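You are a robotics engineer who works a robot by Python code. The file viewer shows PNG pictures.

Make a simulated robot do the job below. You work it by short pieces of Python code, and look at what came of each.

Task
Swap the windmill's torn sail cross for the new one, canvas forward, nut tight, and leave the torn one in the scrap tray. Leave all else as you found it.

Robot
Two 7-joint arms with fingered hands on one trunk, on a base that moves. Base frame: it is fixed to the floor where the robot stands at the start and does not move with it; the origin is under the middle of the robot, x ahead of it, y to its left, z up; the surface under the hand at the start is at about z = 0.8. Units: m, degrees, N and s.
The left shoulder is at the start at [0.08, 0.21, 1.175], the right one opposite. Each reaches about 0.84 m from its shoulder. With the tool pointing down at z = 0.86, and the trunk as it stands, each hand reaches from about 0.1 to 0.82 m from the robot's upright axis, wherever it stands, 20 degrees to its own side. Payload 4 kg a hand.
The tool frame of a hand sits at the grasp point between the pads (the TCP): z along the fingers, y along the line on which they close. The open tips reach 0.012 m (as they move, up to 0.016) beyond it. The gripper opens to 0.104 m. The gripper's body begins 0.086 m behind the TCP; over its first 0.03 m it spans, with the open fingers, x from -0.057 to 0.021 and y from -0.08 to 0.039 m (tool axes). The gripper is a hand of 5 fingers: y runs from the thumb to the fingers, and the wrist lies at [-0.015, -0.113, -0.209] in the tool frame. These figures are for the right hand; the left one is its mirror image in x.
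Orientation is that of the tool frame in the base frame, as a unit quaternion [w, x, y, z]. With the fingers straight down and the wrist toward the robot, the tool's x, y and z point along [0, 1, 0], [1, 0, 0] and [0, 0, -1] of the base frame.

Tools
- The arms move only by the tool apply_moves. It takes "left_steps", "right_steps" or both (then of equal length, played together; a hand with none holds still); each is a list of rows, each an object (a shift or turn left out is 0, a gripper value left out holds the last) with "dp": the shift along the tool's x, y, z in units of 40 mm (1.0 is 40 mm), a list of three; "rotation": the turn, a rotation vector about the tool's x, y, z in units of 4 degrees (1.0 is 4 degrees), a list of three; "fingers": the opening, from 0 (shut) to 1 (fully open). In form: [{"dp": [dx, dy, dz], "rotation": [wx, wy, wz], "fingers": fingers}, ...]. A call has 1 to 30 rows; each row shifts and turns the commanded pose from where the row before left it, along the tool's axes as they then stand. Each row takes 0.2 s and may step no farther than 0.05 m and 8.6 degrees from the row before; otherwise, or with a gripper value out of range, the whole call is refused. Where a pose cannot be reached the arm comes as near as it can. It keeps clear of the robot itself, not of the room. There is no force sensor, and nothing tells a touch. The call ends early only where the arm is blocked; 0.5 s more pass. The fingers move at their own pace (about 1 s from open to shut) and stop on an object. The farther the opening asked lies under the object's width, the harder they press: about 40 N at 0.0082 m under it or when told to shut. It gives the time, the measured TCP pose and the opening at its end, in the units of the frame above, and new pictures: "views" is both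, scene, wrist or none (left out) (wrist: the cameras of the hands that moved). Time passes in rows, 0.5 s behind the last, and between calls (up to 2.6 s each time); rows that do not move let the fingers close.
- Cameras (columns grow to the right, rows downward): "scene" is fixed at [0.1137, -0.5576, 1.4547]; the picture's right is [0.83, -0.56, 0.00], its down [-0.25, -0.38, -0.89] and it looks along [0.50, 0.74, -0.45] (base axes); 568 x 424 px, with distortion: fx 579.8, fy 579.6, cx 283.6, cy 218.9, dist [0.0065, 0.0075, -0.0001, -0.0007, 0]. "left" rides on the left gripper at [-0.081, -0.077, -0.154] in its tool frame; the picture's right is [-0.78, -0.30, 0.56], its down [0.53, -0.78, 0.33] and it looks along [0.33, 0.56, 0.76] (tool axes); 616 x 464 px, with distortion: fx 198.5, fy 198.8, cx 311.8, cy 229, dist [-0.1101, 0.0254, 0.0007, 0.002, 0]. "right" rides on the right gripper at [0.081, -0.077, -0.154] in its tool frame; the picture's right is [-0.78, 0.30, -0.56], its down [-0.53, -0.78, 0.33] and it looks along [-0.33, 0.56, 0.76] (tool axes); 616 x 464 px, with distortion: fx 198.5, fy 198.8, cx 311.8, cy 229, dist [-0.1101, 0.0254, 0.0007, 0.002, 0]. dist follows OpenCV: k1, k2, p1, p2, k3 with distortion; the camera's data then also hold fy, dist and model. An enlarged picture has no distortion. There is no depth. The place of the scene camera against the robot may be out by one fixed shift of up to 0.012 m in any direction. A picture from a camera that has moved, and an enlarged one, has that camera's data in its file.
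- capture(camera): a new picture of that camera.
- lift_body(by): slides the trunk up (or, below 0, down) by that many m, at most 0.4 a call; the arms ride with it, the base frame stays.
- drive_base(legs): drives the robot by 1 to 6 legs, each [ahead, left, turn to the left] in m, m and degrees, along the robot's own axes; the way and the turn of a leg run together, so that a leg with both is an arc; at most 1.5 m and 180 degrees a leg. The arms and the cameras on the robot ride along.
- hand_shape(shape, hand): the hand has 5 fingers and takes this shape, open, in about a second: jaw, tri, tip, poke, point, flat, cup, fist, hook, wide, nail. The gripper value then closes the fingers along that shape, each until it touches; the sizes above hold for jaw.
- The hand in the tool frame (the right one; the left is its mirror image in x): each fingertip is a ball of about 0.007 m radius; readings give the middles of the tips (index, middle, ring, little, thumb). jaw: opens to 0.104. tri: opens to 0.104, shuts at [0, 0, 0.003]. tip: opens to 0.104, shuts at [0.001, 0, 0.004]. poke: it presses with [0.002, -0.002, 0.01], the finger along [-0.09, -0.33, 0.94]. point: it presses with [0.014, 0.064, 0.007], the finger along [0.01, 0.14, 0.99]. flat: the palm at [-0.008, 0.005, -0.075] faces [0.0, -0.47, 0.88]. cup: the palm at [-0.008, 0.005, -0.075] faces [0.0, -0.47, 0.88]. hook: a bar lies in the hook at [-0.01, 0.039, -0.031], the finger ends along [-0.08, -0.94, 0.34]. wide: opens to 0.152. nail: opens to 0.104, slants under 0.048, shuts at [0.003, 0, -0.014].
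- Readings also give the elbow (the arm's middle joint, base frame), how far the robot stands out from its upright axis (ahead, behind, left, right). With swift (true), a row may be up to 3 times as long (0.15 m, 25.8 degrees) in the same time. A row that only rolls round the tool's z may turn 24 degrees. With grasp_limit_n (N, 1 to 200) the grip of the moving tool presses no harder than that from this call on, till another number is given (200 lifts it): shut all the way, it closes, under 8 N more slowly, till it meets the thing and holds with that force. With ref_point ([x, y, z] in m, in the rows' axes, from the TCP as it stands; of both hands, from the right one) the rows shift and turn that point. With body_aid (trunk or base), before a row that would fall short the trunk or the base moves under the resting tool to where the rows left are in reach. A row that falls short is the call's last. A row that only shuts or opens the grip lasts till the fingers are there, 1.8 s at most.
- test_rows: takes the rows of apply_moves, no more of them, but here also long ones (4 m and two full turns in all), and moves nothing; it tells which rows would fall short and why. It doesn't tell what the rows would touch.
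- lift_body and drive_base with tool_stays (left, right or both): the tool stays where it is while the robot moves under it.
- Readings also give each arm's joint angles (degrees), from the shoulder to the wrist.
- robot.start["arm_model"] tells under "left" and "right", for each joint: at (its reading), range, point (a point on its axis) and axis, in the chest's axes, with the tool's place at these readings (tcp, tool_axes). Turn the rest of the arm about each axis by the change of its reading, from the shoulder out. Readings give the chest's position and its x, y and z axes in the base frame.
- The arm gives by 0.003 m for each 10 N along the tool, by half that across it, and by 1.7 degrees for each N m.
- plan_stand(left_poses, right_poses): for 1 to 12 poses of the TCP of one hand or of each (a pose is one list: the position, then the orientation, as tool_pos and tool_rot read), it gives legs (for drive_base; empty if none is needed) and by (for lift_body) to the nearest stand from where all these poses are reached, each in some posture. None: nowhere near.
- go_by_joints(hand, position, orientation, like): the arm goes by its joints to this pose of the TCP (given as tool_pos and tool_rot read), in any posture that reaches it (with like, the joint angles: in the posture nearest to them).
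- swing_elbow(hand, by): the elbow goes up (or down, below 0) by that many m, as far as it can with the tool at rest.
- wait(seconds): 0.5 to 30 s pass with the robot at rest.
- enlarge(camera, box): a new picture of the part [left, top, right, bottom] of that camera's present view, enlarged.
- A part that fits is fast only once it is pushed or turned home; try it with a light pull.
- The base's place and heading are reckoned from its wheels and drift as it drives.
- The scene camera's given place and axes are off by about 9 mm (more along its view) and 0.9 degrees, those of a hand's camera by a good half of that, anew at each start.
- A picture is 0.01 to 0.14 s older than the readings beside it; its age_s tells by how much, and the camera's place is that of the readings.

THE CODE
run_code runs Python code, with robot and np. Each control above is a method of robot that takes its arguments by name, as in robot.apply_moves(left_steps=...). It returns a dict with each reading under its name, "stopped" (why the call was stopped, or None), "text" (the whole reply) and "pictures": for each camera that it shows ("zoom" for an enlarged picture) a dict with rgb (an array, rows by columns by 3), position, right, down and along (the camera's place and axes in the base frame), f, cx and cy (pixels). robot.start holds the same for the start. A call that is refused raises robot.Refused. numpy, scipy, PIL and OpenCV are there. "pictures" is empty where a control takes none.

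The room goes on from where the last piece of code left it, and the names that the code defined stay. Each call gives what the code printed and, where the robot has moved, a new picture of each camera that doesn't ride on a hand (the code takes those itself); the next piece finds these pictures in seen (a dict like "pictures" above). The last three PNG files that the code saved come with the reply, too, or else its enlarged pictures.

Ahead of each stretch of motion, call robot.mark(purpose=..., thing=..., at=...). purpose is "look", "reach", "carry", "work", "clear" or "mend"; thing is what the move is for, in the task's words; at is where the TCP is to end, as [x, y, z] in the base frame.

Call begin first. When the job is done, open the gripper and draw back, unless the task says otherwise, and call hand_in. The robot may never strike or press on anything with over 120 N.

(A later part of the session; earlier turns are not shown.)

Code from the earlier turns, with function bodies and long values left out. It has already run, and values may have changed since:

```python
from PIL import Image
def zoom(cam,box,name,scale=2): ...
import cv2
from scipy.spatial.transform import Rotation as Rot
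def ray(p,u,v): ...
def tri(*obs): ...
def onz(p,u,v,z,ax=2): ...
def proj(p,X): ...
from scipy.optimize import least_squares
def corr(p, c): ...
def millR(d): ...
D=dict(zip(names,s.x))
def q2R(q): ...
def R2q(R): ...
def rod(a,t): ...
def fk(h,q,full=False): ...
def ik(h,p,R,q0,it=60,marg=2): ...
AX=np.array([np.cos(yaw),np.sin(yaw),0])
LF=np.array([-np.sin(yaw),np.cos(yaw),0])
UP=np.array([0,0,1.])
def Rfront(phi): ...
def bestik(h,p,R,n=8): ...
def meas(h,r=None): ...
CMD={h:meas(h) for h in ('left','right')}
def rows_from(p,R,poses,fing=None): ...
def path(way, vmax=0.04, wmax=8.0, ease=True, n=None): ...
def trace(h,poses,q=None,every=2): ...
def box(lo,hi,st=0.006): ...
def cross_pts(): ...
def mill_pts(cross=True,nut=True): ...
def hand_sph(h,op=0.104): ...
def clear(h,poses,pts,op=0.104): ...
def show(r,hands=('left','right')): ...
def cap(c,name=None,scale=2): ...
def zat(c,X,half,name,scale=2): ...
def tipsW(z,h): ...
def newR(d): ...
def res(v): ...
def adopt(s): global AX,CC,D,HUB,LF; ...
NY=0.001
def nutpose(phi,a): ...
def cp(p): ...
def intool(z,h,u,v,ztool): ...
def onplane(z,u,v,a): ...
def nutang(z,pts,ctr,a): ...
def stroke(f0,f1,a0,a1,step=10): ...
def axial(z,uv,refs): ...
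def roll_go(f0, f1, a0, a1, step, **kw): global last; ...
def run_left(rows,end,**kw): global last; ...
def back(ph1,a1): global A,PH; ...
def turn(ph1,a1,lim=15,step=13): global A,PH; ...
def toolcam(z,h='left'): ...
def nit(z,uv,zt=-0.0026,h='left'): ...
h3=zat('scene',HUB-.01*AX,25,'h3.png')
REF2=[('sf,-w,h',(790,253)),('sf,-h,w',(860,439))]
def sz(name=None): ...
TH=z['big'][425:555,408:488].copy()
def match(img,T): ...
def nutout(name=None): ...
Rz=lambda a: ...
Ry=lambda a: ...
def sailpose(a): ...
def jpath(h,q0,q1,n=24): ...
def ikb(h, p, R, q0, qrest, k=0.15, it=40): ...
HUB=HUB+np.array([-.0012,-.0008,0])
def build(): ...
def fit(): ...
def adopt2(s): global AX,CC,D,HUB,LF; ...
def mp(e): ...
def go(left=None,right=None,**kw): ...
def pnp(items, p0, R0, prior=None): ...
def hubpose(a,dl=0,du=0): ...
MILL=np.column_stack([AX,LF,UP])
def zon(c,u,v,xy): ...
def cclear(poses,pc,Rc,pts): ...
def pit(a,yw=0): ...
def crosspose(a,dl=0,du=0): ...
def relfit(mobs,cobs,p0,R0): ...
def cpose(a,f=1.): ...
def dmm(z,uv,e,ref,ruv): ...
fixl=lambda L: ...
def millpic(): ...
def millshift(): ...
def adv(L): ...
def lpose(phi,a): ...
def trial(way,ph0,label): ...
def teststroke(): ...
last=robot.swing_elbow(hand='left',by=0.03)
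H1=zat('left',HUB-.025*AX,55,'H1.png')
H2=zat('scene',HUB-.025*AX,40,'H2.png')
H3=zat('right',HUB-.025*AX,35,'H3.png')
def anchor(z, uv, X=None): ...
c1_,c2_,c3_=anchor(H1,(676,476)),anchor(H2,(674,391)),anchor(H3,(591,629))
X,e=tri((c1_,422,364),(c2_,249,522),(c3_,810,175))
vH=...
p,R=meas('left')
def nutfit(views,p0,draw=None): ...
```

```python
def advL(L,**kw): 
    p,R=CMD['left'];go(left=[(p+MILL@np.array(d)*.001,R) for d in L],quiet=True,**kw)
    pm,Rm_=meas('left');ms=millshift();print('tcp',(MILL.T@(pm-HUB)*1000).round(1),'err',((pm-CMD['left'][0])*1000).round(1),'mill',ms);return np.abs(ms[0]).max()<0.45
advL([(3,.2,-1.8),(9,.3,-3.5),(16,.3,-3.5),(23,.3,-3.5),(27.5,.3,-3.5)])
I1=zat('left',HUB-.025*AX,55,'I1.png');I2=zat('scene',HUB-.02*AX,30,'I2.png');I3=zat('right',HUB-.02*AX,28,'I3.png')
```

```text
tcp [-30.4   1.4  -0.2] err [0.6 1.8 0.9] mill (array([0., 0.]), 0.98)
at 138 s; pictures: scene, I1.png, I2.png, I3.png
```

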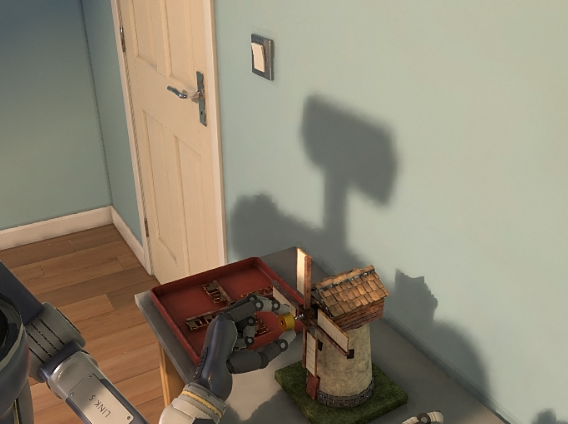

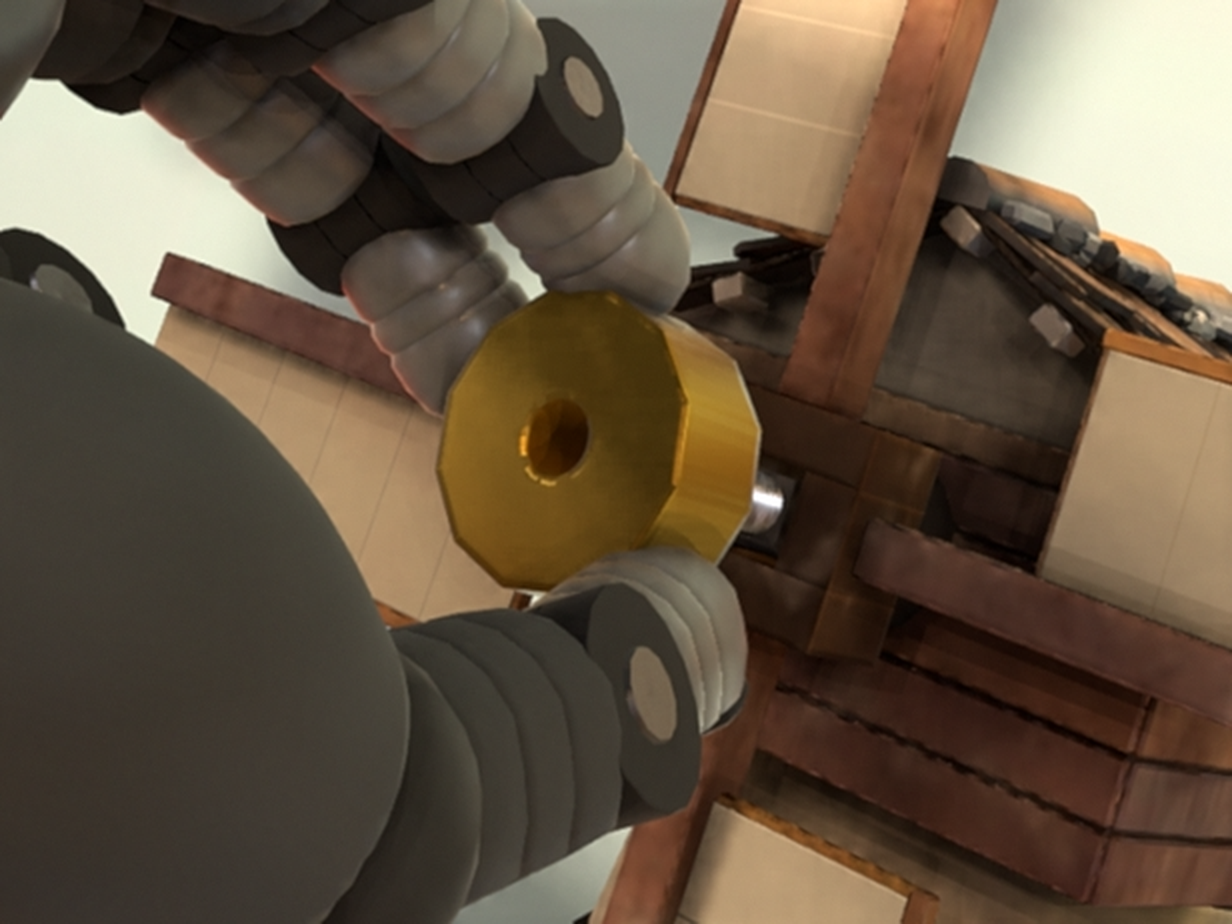

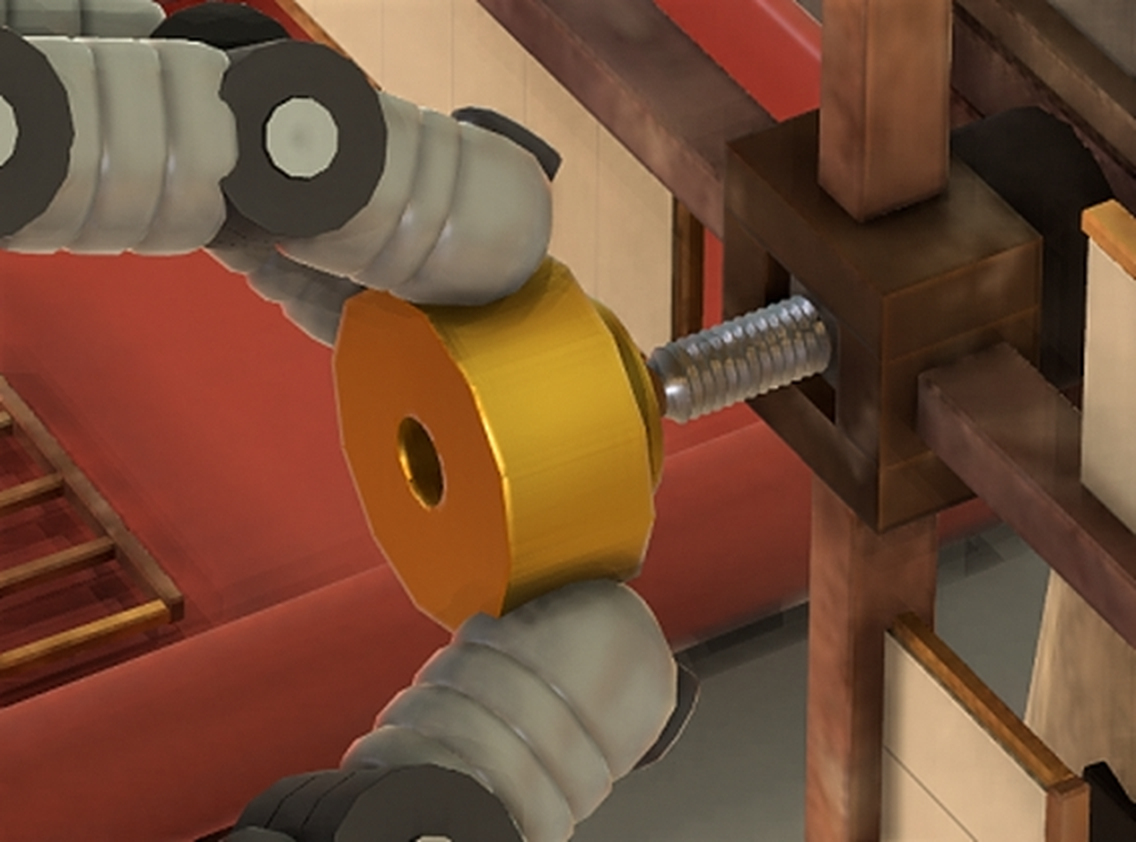

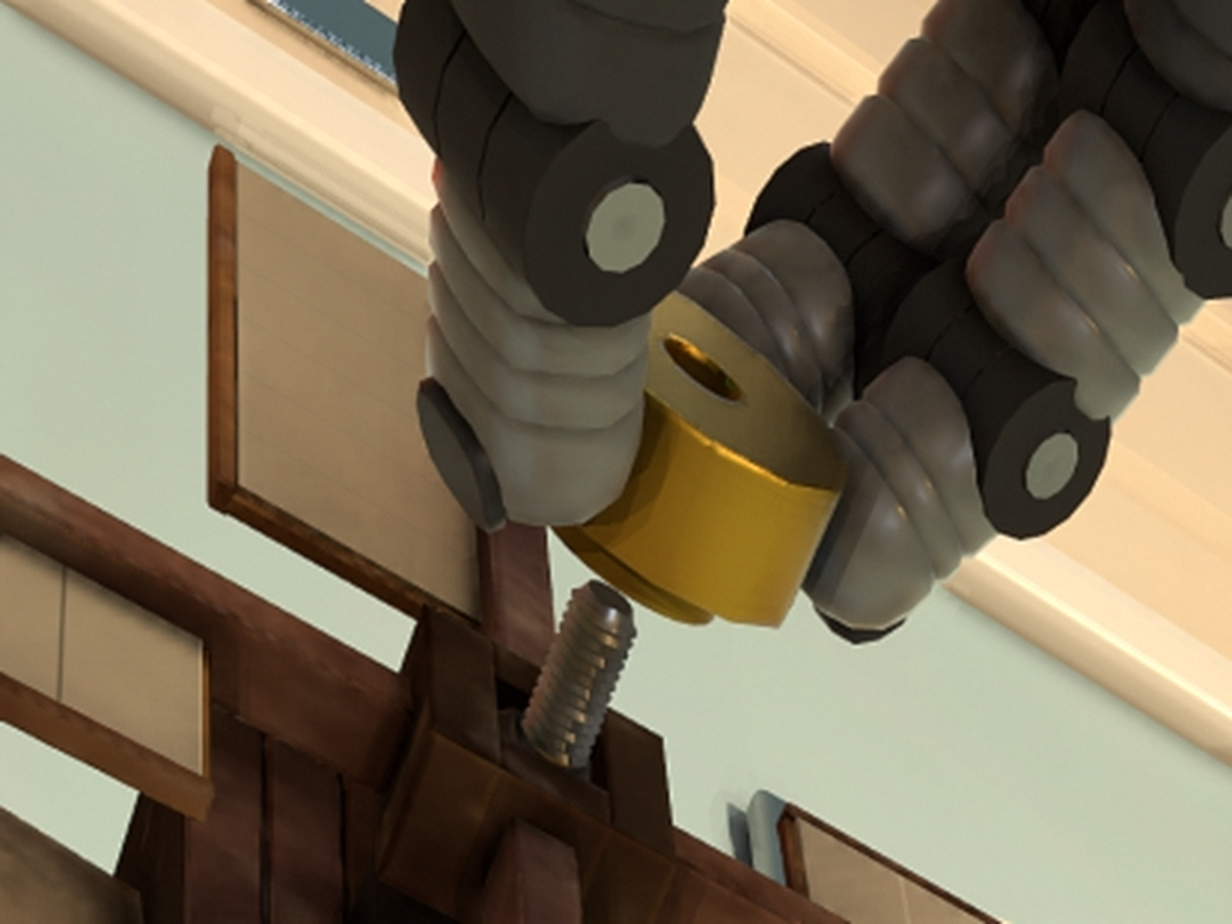

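```python
def onpl(c,uv,a):
    o,d=ray(c,*uv);return o+d*((HUB+a*AX-o)@AX)/(d@AX)
SOFF=c2_['position']-cp(H2)['position']
def scam(z): c=dict(cp(z));c['position']=c['position']+SOFF;return c
XR=onpl(c3_,(635,743),0);XL=onpl(c1_,(788,628),0);XL2=onpl(c1_,(641,206),.007)
print(MILL.T@(XR-HUB),MILL.T@(XL-HUB))
for ca,cb in [(anchor(I1,(808,652),XL),anchor(I3,(662,739),XR)),(anchor(I1,(668,192),XL2),anchor(I3,(609,598)))]:
    X,e=tri((ca,555,439),(scam(I2),420,461),(cb,703,367));print((MILL.T@(X-HUB)*1000).round(2),(e*1000).round(2))
# the same measure for the moment when the nut was still on the stud
print('on stud then:',(MILL.T@(onpl(scam(h3),(420,500),-.0215)-HUB)*1000).round(2))
```

```text
[-0.      0.0115  0.0109] [ 0.     -0.0107 -0.011 ]
[-33.01   0.85   0.62] [0.1  0.13 0.12]
[-32.87   1.25   0.26] [0.39 0.22 0.34]
on stud then: [-21.5   -0.18  -0.37]
at 138 s; pictures: none, as the robot has not moved
```

```python
ok=advL([(1,-1,-.4),(3,-1,-.4),(5.5,-1,-.4)])
if ok: ok=advL([(2.5,0,0),(5,0,0),(7,0,0)])
J1=zat('left',HUB-.015*AX,50,'J1.png');J2=sz('J2.png');J3=zat('right',HUB-.012*AX,24,'J3.png')
```

```text
tcp [-25.3   0.3  -1.2] err [0.2 1.7 0.3] mill (array([0., 0.]), 0.98)
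tcp [-19.   -0.2  -0.4] err [-0.5  1.3  1.1] mill (array([0., 0.]), 0.98)
at 140 s; pictures: scene, J1.png, J2.png, J3.png
```

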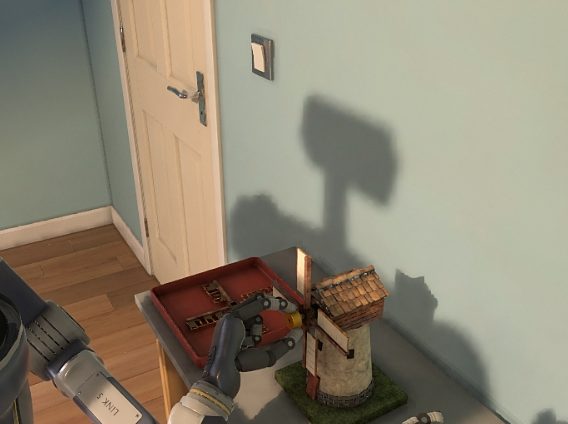

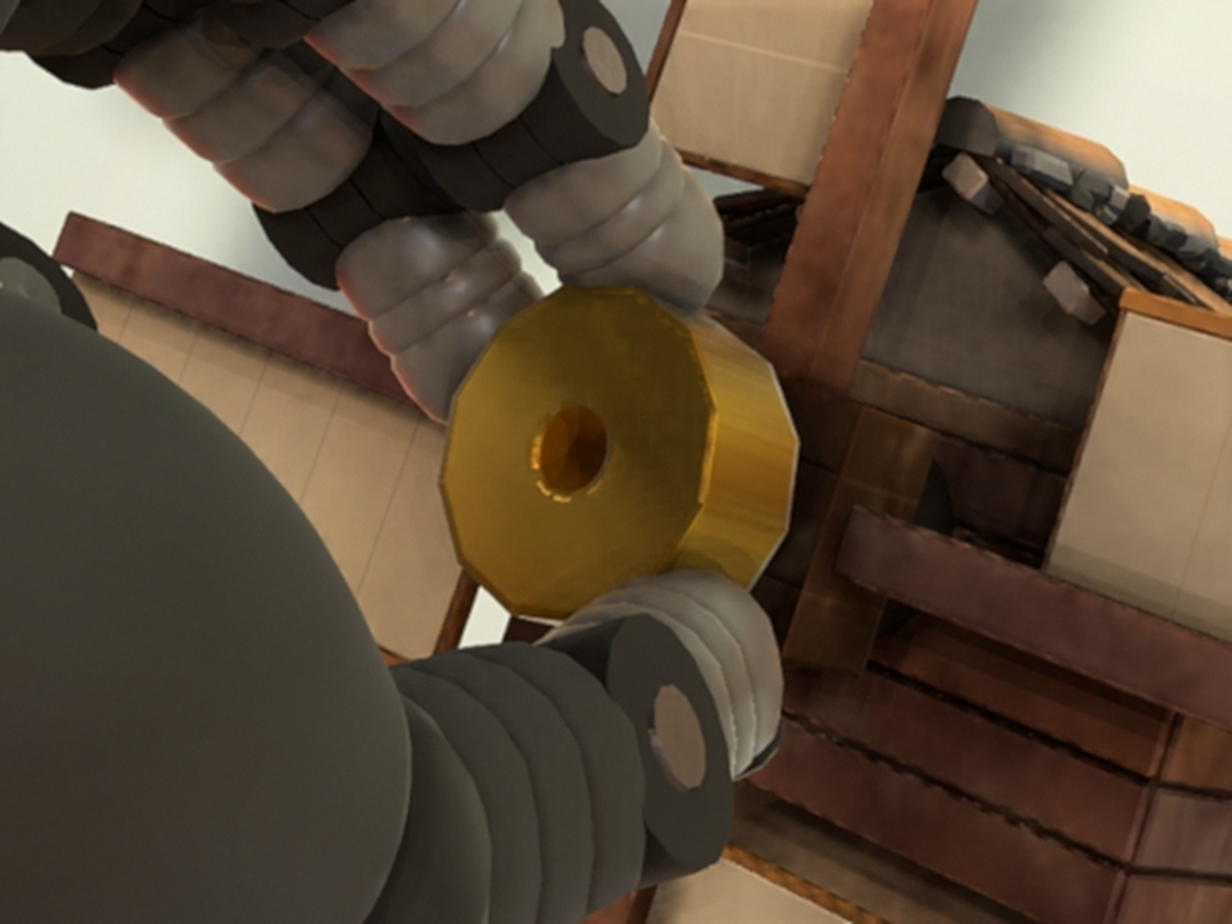

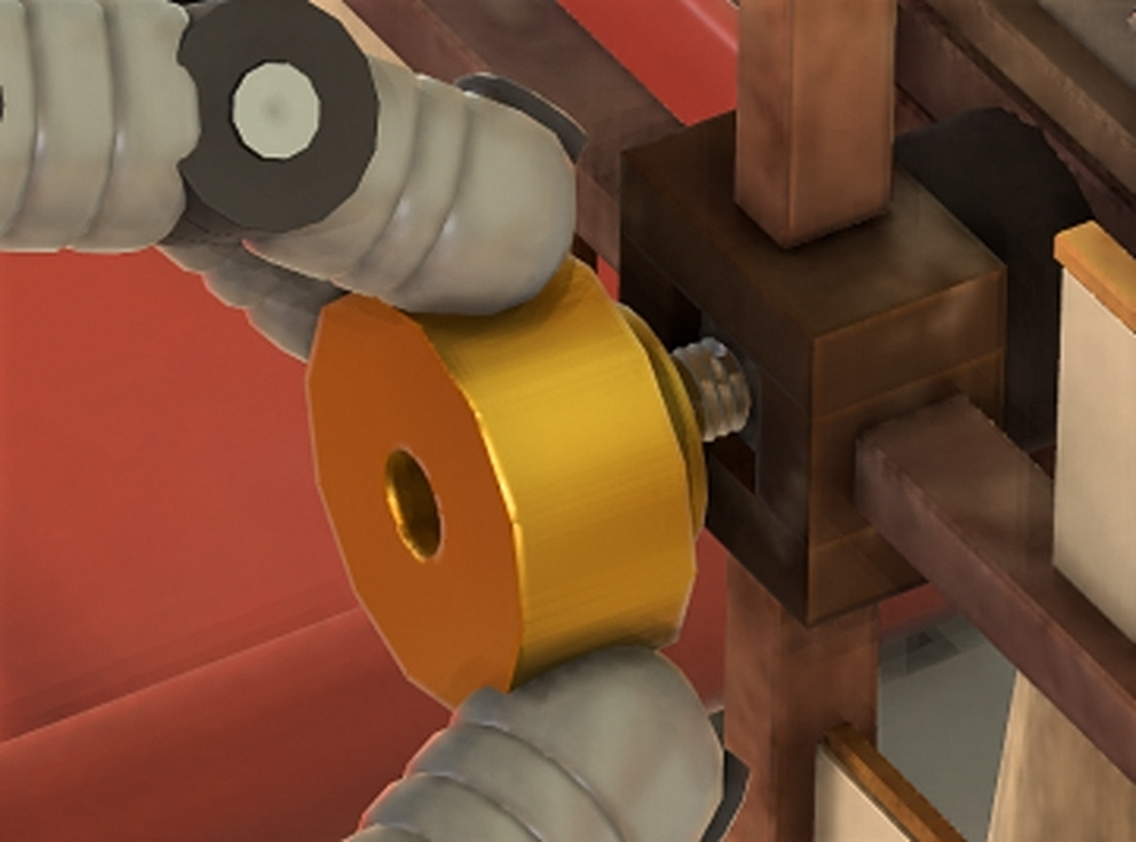

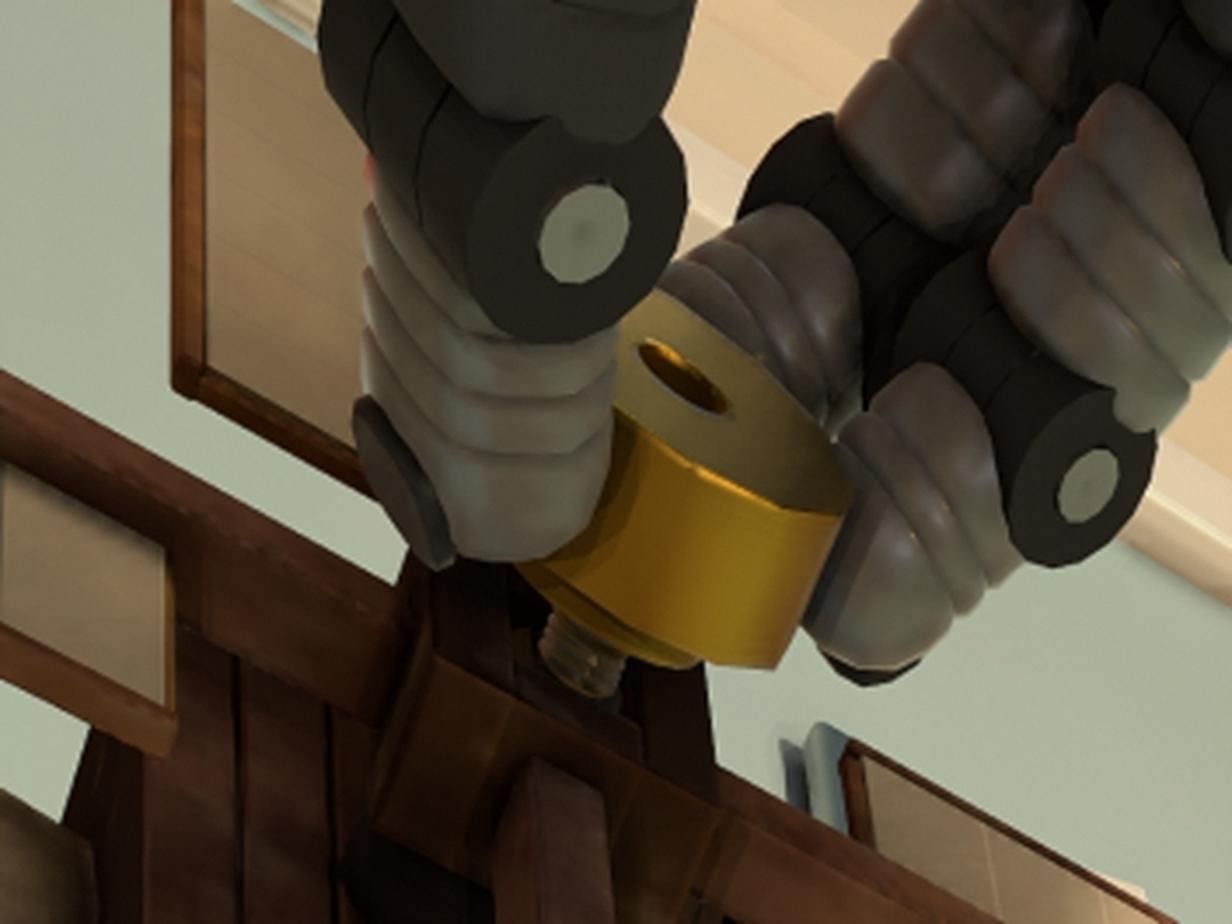

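```python
print('nut in tool',nit(J1,(570,452),zt=-.003))
def nutout2(name=None):
    z=sz(name);a,qa=match(z['big'],TH);ms=millshift()
    r=axial(z,a-[408,425]+[447,490],[(e,np.array(p)+ms[0]*16) for e,p in REF2]);return round(-r[0]-16.1,2),r[1],ms[0],qa
print(nutout2())
def rollrows(df,dz0,dz1,step):
    e=np.sign(df)*8.0;mid=df-2*e;m=int(np.ceil(abs(mid)/step))
    return [{'rotation':[0,0,e/4],'dp':[0,0,dz0/40]}]+[{'rotation':[0,0,mid/m/4]} for _ in range(m)]+[{'rotation':[0,0,e/4],'dp':[0,0,dz1/40]}]
def runL(rows,**kw):
    global last
    r=robot.apply_moves(left_steps=rows,ref_point=[0,NY,0],**kw);last=r
    bad=[l for l in r['text'].split('\n') if 'reach' in l or 'short' in l or 'block' in l]
    p,R=meas('left');ph=np.degrees(np.arctan2(-R[:,1]@LF,R[:,1]@UP))%360
    print('t',r['time'],'tcp',(MILL.T@(p-HUB)*1000).round(1),'axis pt',(MILL.T@(p+NY*R[:,1]-HUB)*1000).round(1)[1:],'phi',round(ph,1),'w',r['left_gripper_width'],'q',np.round(r['left_joint angles']).astype(int),'chest z',r['chest position'][2],r['stopped'],bad)
    print('   tips',(np.array(r['left_fingertips'])[[0,1,4]]*1000).round(1).tolist())
    return not(r['stopped'] or bad)
robot.mark(purpose='work',thing='nut',at=(HUB-.0135*AX).tolist())
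rows=[{'dp':[0,0,1.8/40]},{'dp':[0,0,1.4/40]}]+rollrows(255,0.5,0.0,13)
print(robot.test_rows(left_steps=rows)['text'][:20])
ok=runL(rows)
K1=zat('left',HUB-.015*AX,50,'K1.png');K2=sz('K2.png');K3=zat('right',HUB-.012*AX,24,'K3.png');print(nutout2())
```

```text
nut in tool [ 0.2  0.3 -3. ]
(np.float64(6.0), np.float64(3.3), array([0., 0.]), 0.94)
every row is in reac
t 144.6 tcp [-16.2  -1.   -0.4] axis pt [-0.5 -1.2] phi 210.1 w 0.0191 q [ -14   94 -117   95   47 -101  -84] chest z 1.1761 None []
   tips [[-9.0, 15.4, 4.4], [7.9, 16.8, 4.2], [-0.3, -17.5, 3.4]]
(np.float64(4.0), np.float64(232.0), array([0., 0.]), 0.56)
at 145 s; pictures: scene, K1.png, K2.png, K3.png
```

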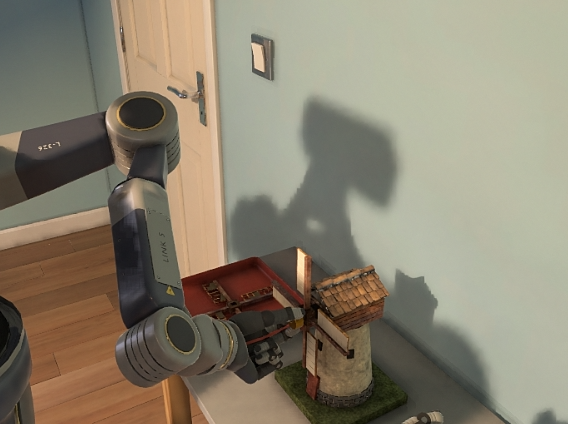

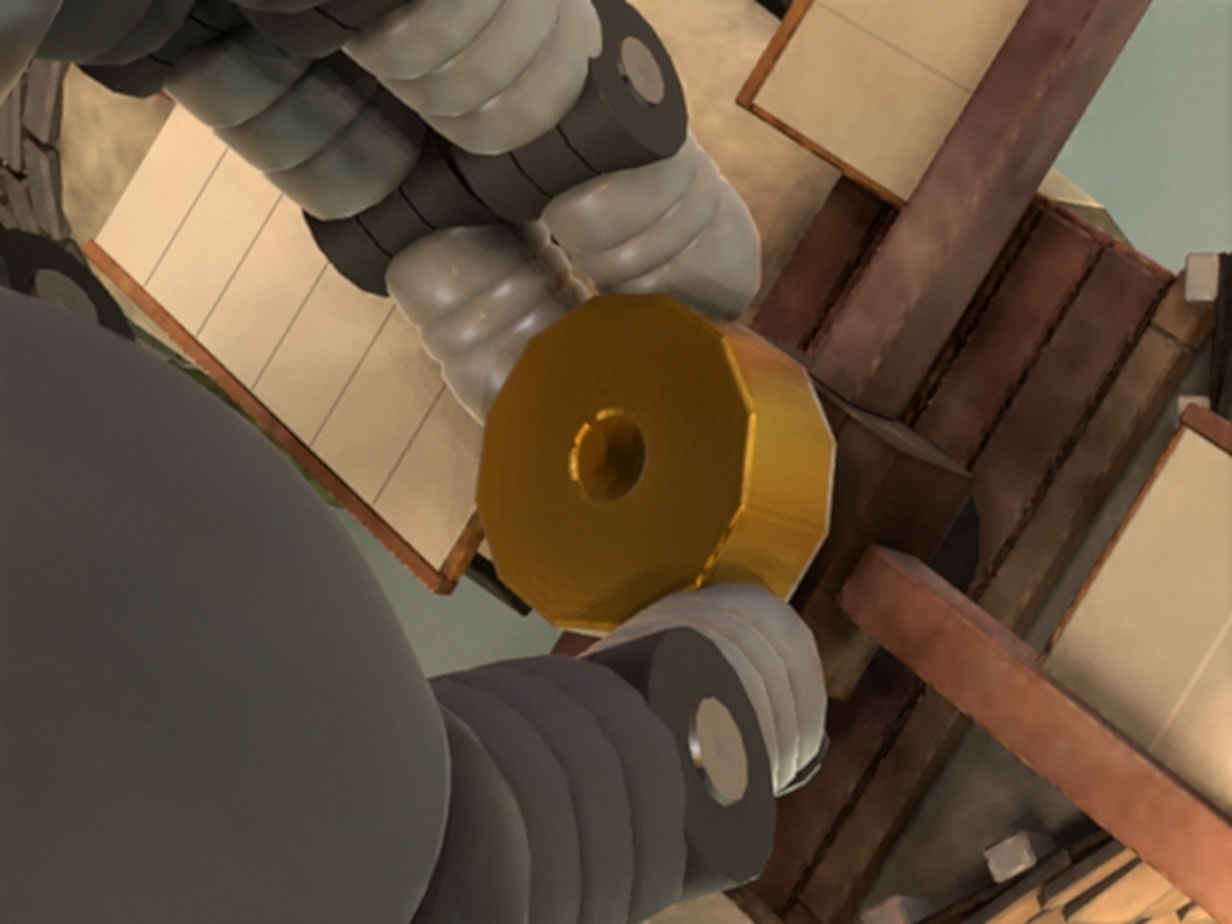

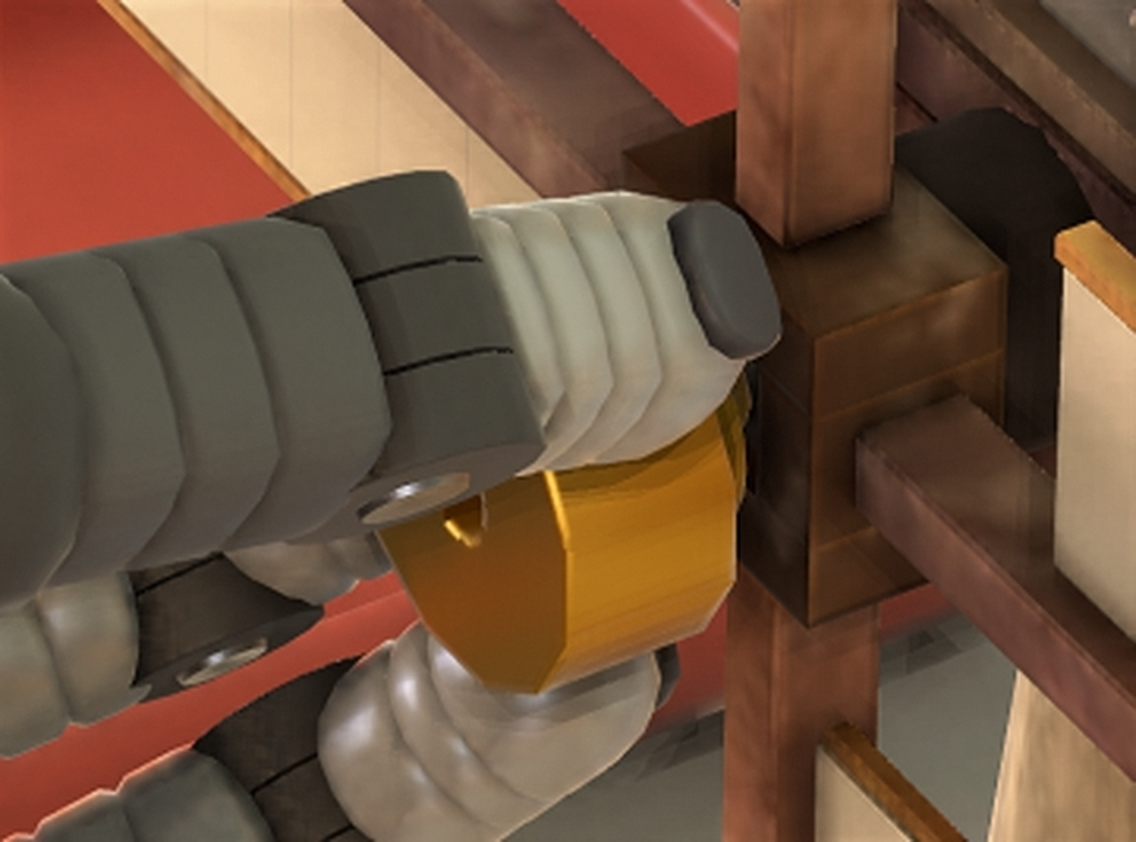

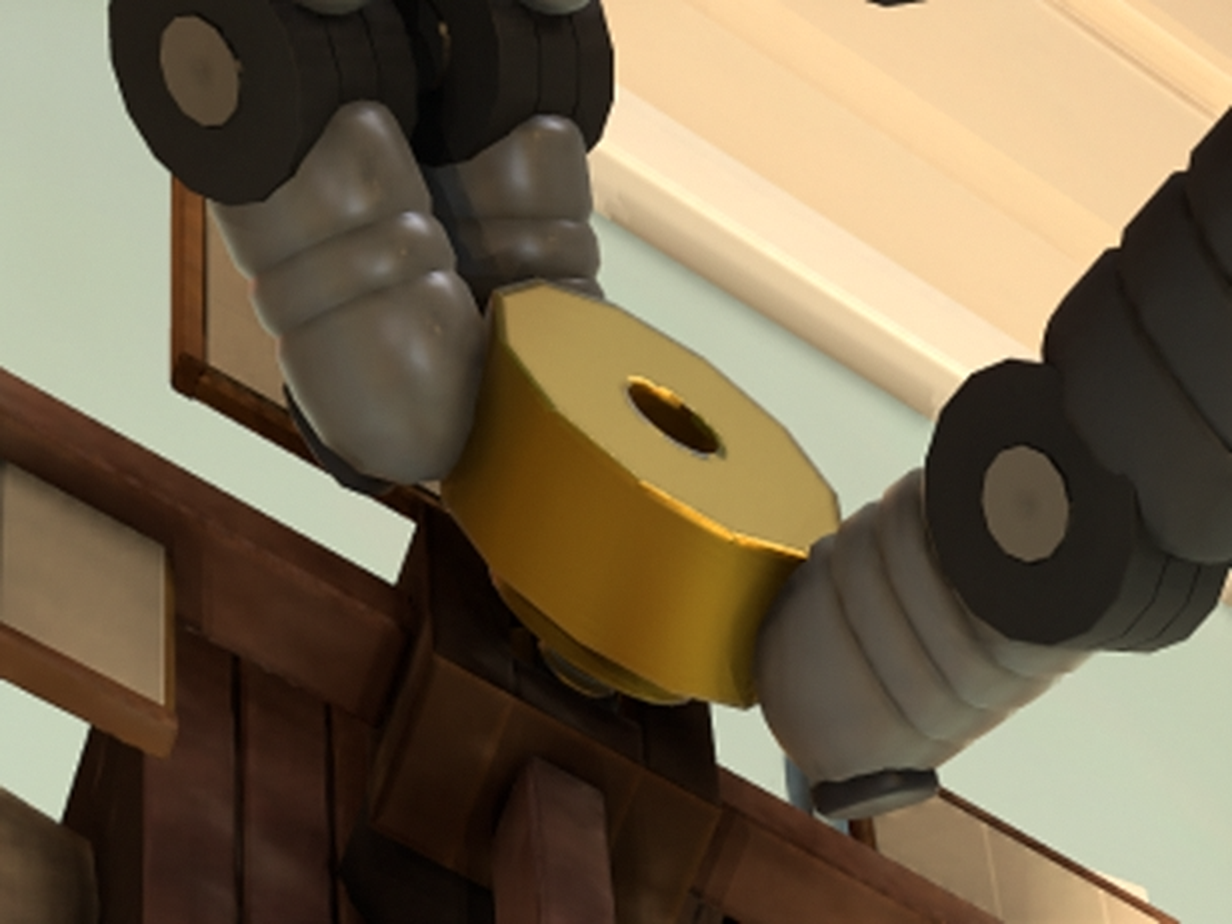

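```python
def rz_(name=None):
    z=zat('right',HUB-.012*AX,24,name or 'tmp.png') if False else dict(robot.enlarge(camera='right',box=RB)['pictures']['zoom'])
    z['scale']=2;z['cam']='right';im=Image.fromarray(z['rgb']);im=im.resize((im.width*2,im.height*2),Image.LANCZOS);z['big']=np.array(im)
    if name: im.save(name)
    return z
pR=cap('right',scale=1);u,v=proj(cp(pR),HUB-.012*AX);RB=[int(u-24),int(v-18),int(u+24),int(v+18)]
z=rz_();print(z['cx'],K3['cx'],z['cy'],K3['cy'])
TRH=z['big'][362:472,612:736].copy();TRB=z['big'][690:900,360:700].copy()
cK=anchor(z,(720,806),mp('0,-h,h'))
def rout(name=None):
    z=rz_(name);a,qa=match(z['big'],TRH);b,qb=match(z['big'],TRB);uv=a-[612,362]+[673,417]-(b-[360,690])
    aa=np.linspace(-.03,-.01,401);P=np.array([proj(cK,HUB+x*AX) for x in aa]);d=np.linalg.norm(P-uv,axis=1);i=d.argmin()
    return round(-aa[i]*1000-16.1,2),round(d[i],1),b-[360,690],qa,qb
print(rout())
aa=np.linspace(-.03,-.01,401);P=np.array([proj(cK,HUB+x*AX) for x in aa]);print('J3',-aa[np.linalg.norm(P-[683,377],axis=1).argmin()]*1000-16.1)
print(nutang(K1,[(667,295),(723,336),(750,413),(741,503),(701,578),(556,626),(499,575),(477,492),(488,407),(530,337),(597,295)],(608,455),-.0194))
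ok=runL([{'fingers':0.42}]+rollrows(-255,0,-0.6,20));print('open',nutout2('L0.png'))
if ok:
    ok=runL([{'fingers':0.0}]+rollrows(260,0.4,0.4,13),grasp_limit_n=10);print(rout('L1.png'),millshift())
    L2=zat('left',HUB-.015*AX,50,'L2.png')
```

```text
967.9 967.9 1728.5 1728.5
(np.float64(2.5), np.float64(9.5), array([0, 0]), 1.0, 1.0)
J3 5.299999999999997
(array([0.7, 1.6]), np.float64(14.2), np.float64(13.14))
t 150.1 tcp [-13.5  -0.4  -1.1] axis pt [ 0.3 -0.4] phi 314.8 w 0.0438 q [ -14   26  -66   71  -90 -102  144] chest z 1.1784 None []
   tips [[-8.5, 29.0, 3.1], [7.9, 28.9, 4.1], [-0.7, -30.8, 3.1]]
open (np.float64(3.05), np.float64(5.9), array([0., 0.]), 0.97)
t 156.3 tcp [-14.9  -1.7   0.7] axis pt [-1.1 -0.1] phi 215.0 w 0.0179 q [ -15   91 -116   93   44 -105  -89] chest z 1.1823 None []
   tips [[-9.3, 15.4, 5.4], [8.8, 16.3, 4.0], [0.2, -17.6, 3.3]]
(np.float64(2.25), np.float64(7.4), array([0, 5]), 0.99, 0.93) (array([-0.17,  0.  ]), 0.97)
at 156 s; pictures: scene, L0.png, L1.png, L2.png
```

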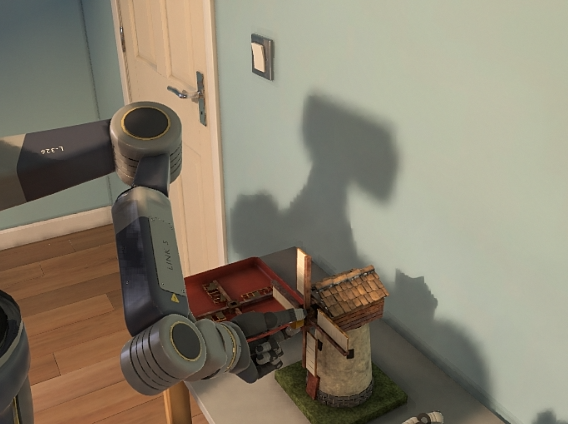

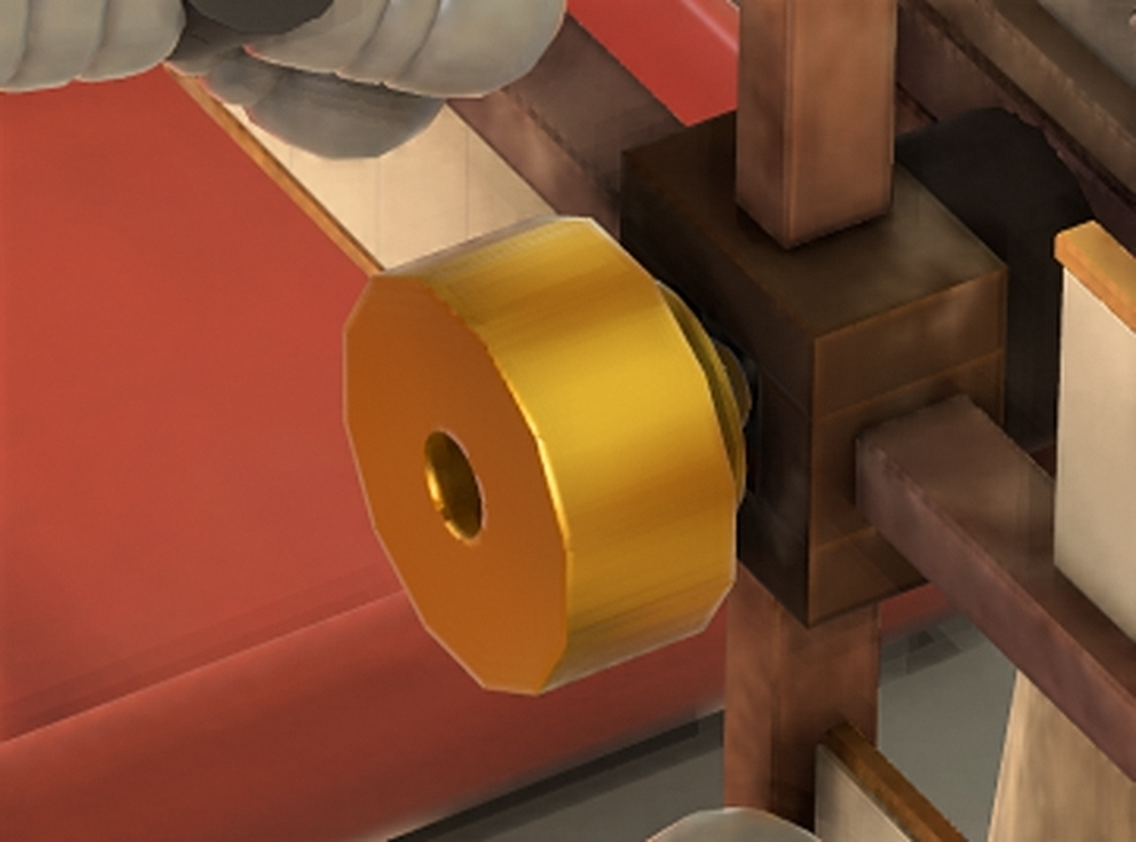

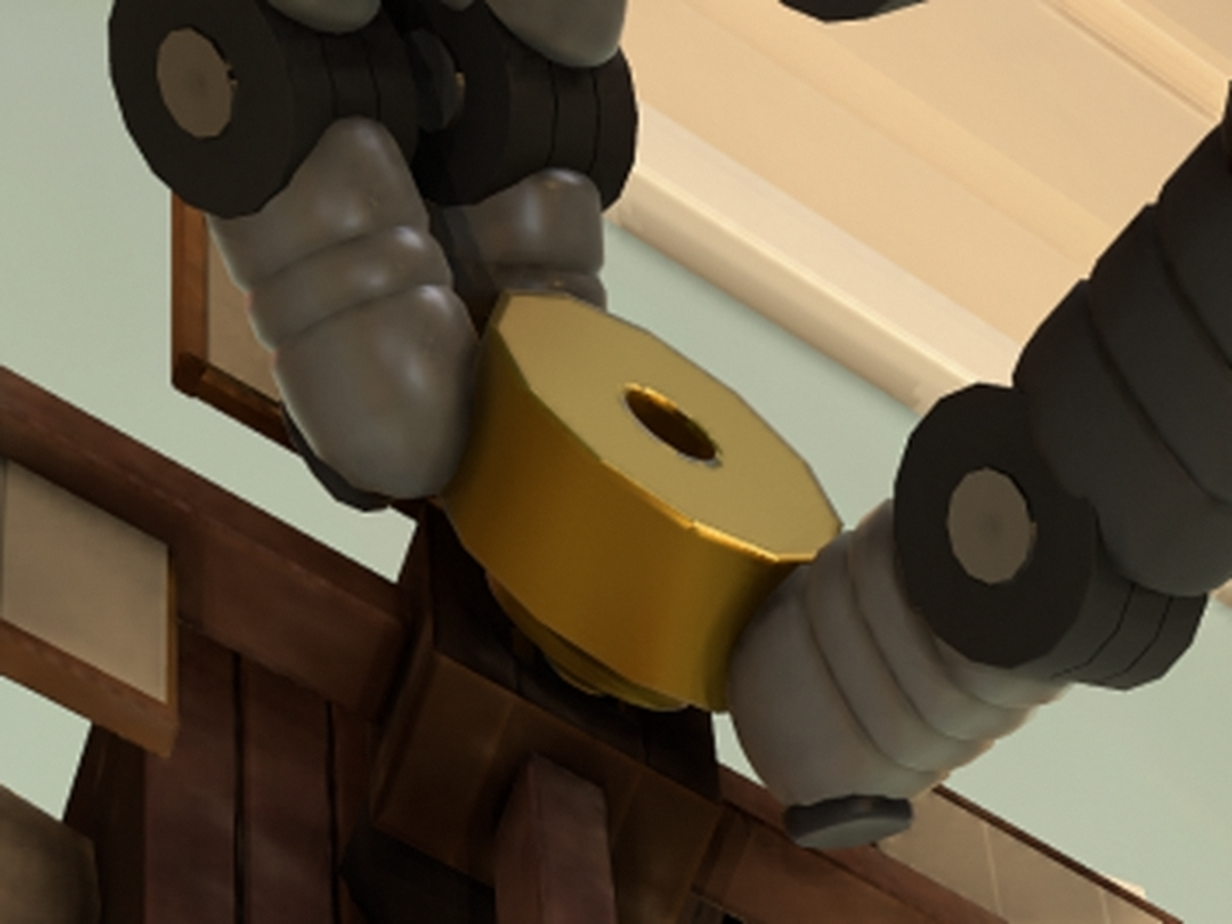

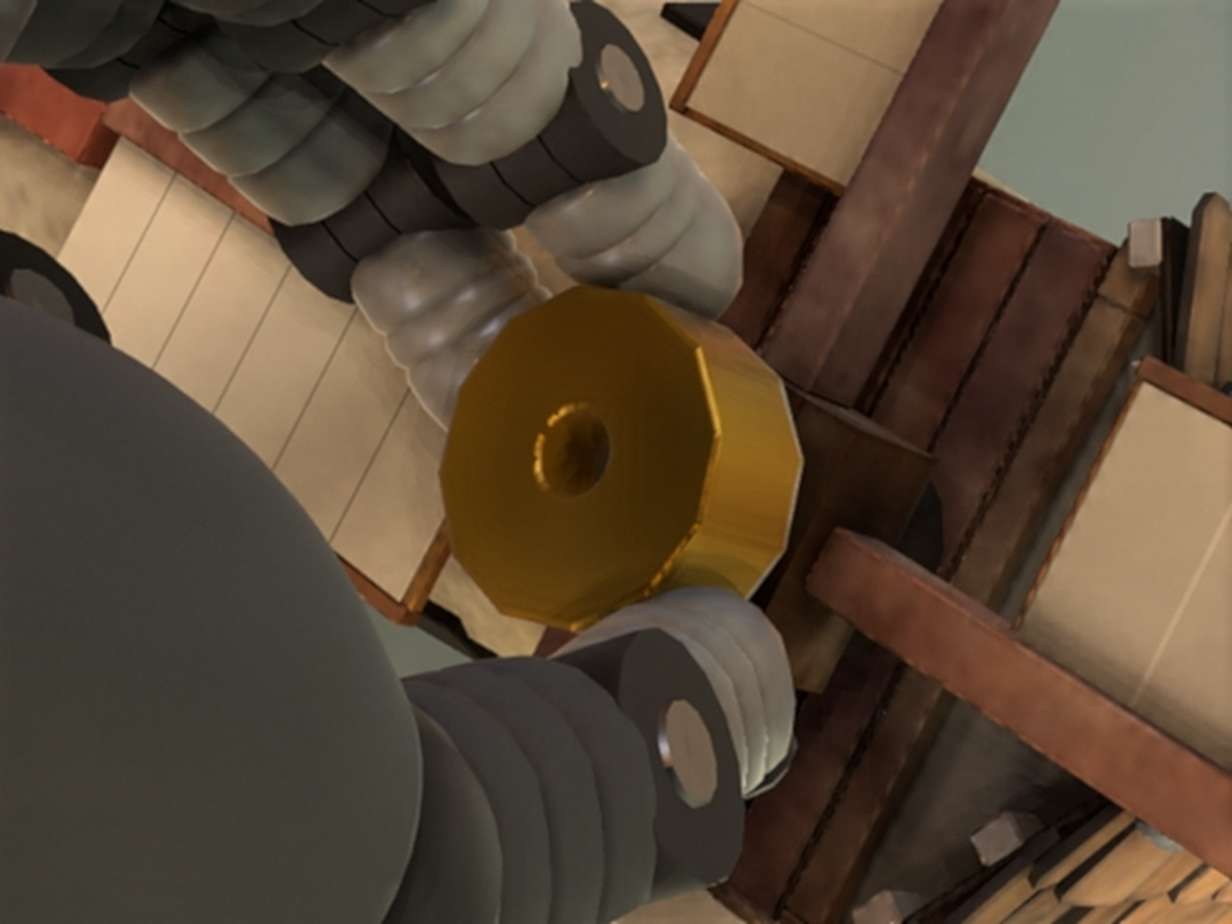

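```python
print(nutang(L2,[(648,293),(699,347),(717,433),(698,524),(571,629),(501,612),(453,554),(439,472),(456,389),(505,323),(575,285)],(572,449),-.0185))
prev=3.05
for k in range(2):
    ok=runL([{'fingers':0.42}]+rollrows(-260,0,(-2.0 if k==0 else -0.4),20));r=nutout2(f'M{k}.png');print('open',r)
    if not ok or not(0.5<prev-r[0]<0.95) or r[3]<0.8: break
    prev=r[0]
    ok=runL([{'fingers':0.0}]+rollrows(260,0.4,0.4,13),grasp_limit_n=10);print(millshift())
    if not ok:break
M2=zat('left',HUB-.015*AX,50,'M2.png');M3=rz_('M3.png')
```

```text
(array([-0.7, -2.2]), np.float64(-3.7), np.float64(13.53))
t 161.6 tcp [-13.8  -0.4  -1.6] axis pt [ 0.3 -0.9] phi 314.7 w 0.0433 q [ -14   25  -66   71  -91 -101  144] chest z 1.1794 None []
   tips [[-8.9, 28.7, 4.0], [10.1, 28.9, 4.5], [-0.6, -30.0, 3.6]]
open (np.float64(2.35), np.float64(7.6), array([-0.17,  0.  ]), 0.93)
t 167.8 tcp [-15.   -0.5   0.3] axis pt [ 0.1 -0.5] phi 214.8 w 0.0192 q [ -16   93 -117   94   47 -104  -87] chest z 1.1763 None []
   tips [[-9.1, 15.4, 3.5], [8.9, 16.1, 3.9], [-1.4, -17.9, 3.0]]
(array([-0.34,  0.  ]), 0.97)
t 172.8 tcp [-13.8   0.6   0.8] axis pt [1.3 1.5] phi 314.5 w 0.0437 q [ -14   26  -66   71  -90 -102  144] chest z 1.1788 None []
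   tips [[-8.2, 28.1, 3.6], [9.4, 29.7, 3.9], [-0.4, -30.3, 3.4]]
open (np.float64(1.6), np.float64(9.8), array([-0.34,  0.  ]), 0.94)
t 179.7 tcp [-14.2   0.2   0.7] axis pt [ 0.8 -0.1] phi 214.6 w 0.0198 q [ -15   91 -117   93   45 -104  -88] chest z 1.1841 None []
   tips [[-9.3, 16.2, 4.5], [8.5, 15.7, 4.5], [1.2, -19.4, 3.0]]
(array([-0.34,  0.  ]), 0.97)
at 180 s; pictures: scene, M1.png, M2.png, M3.png
```

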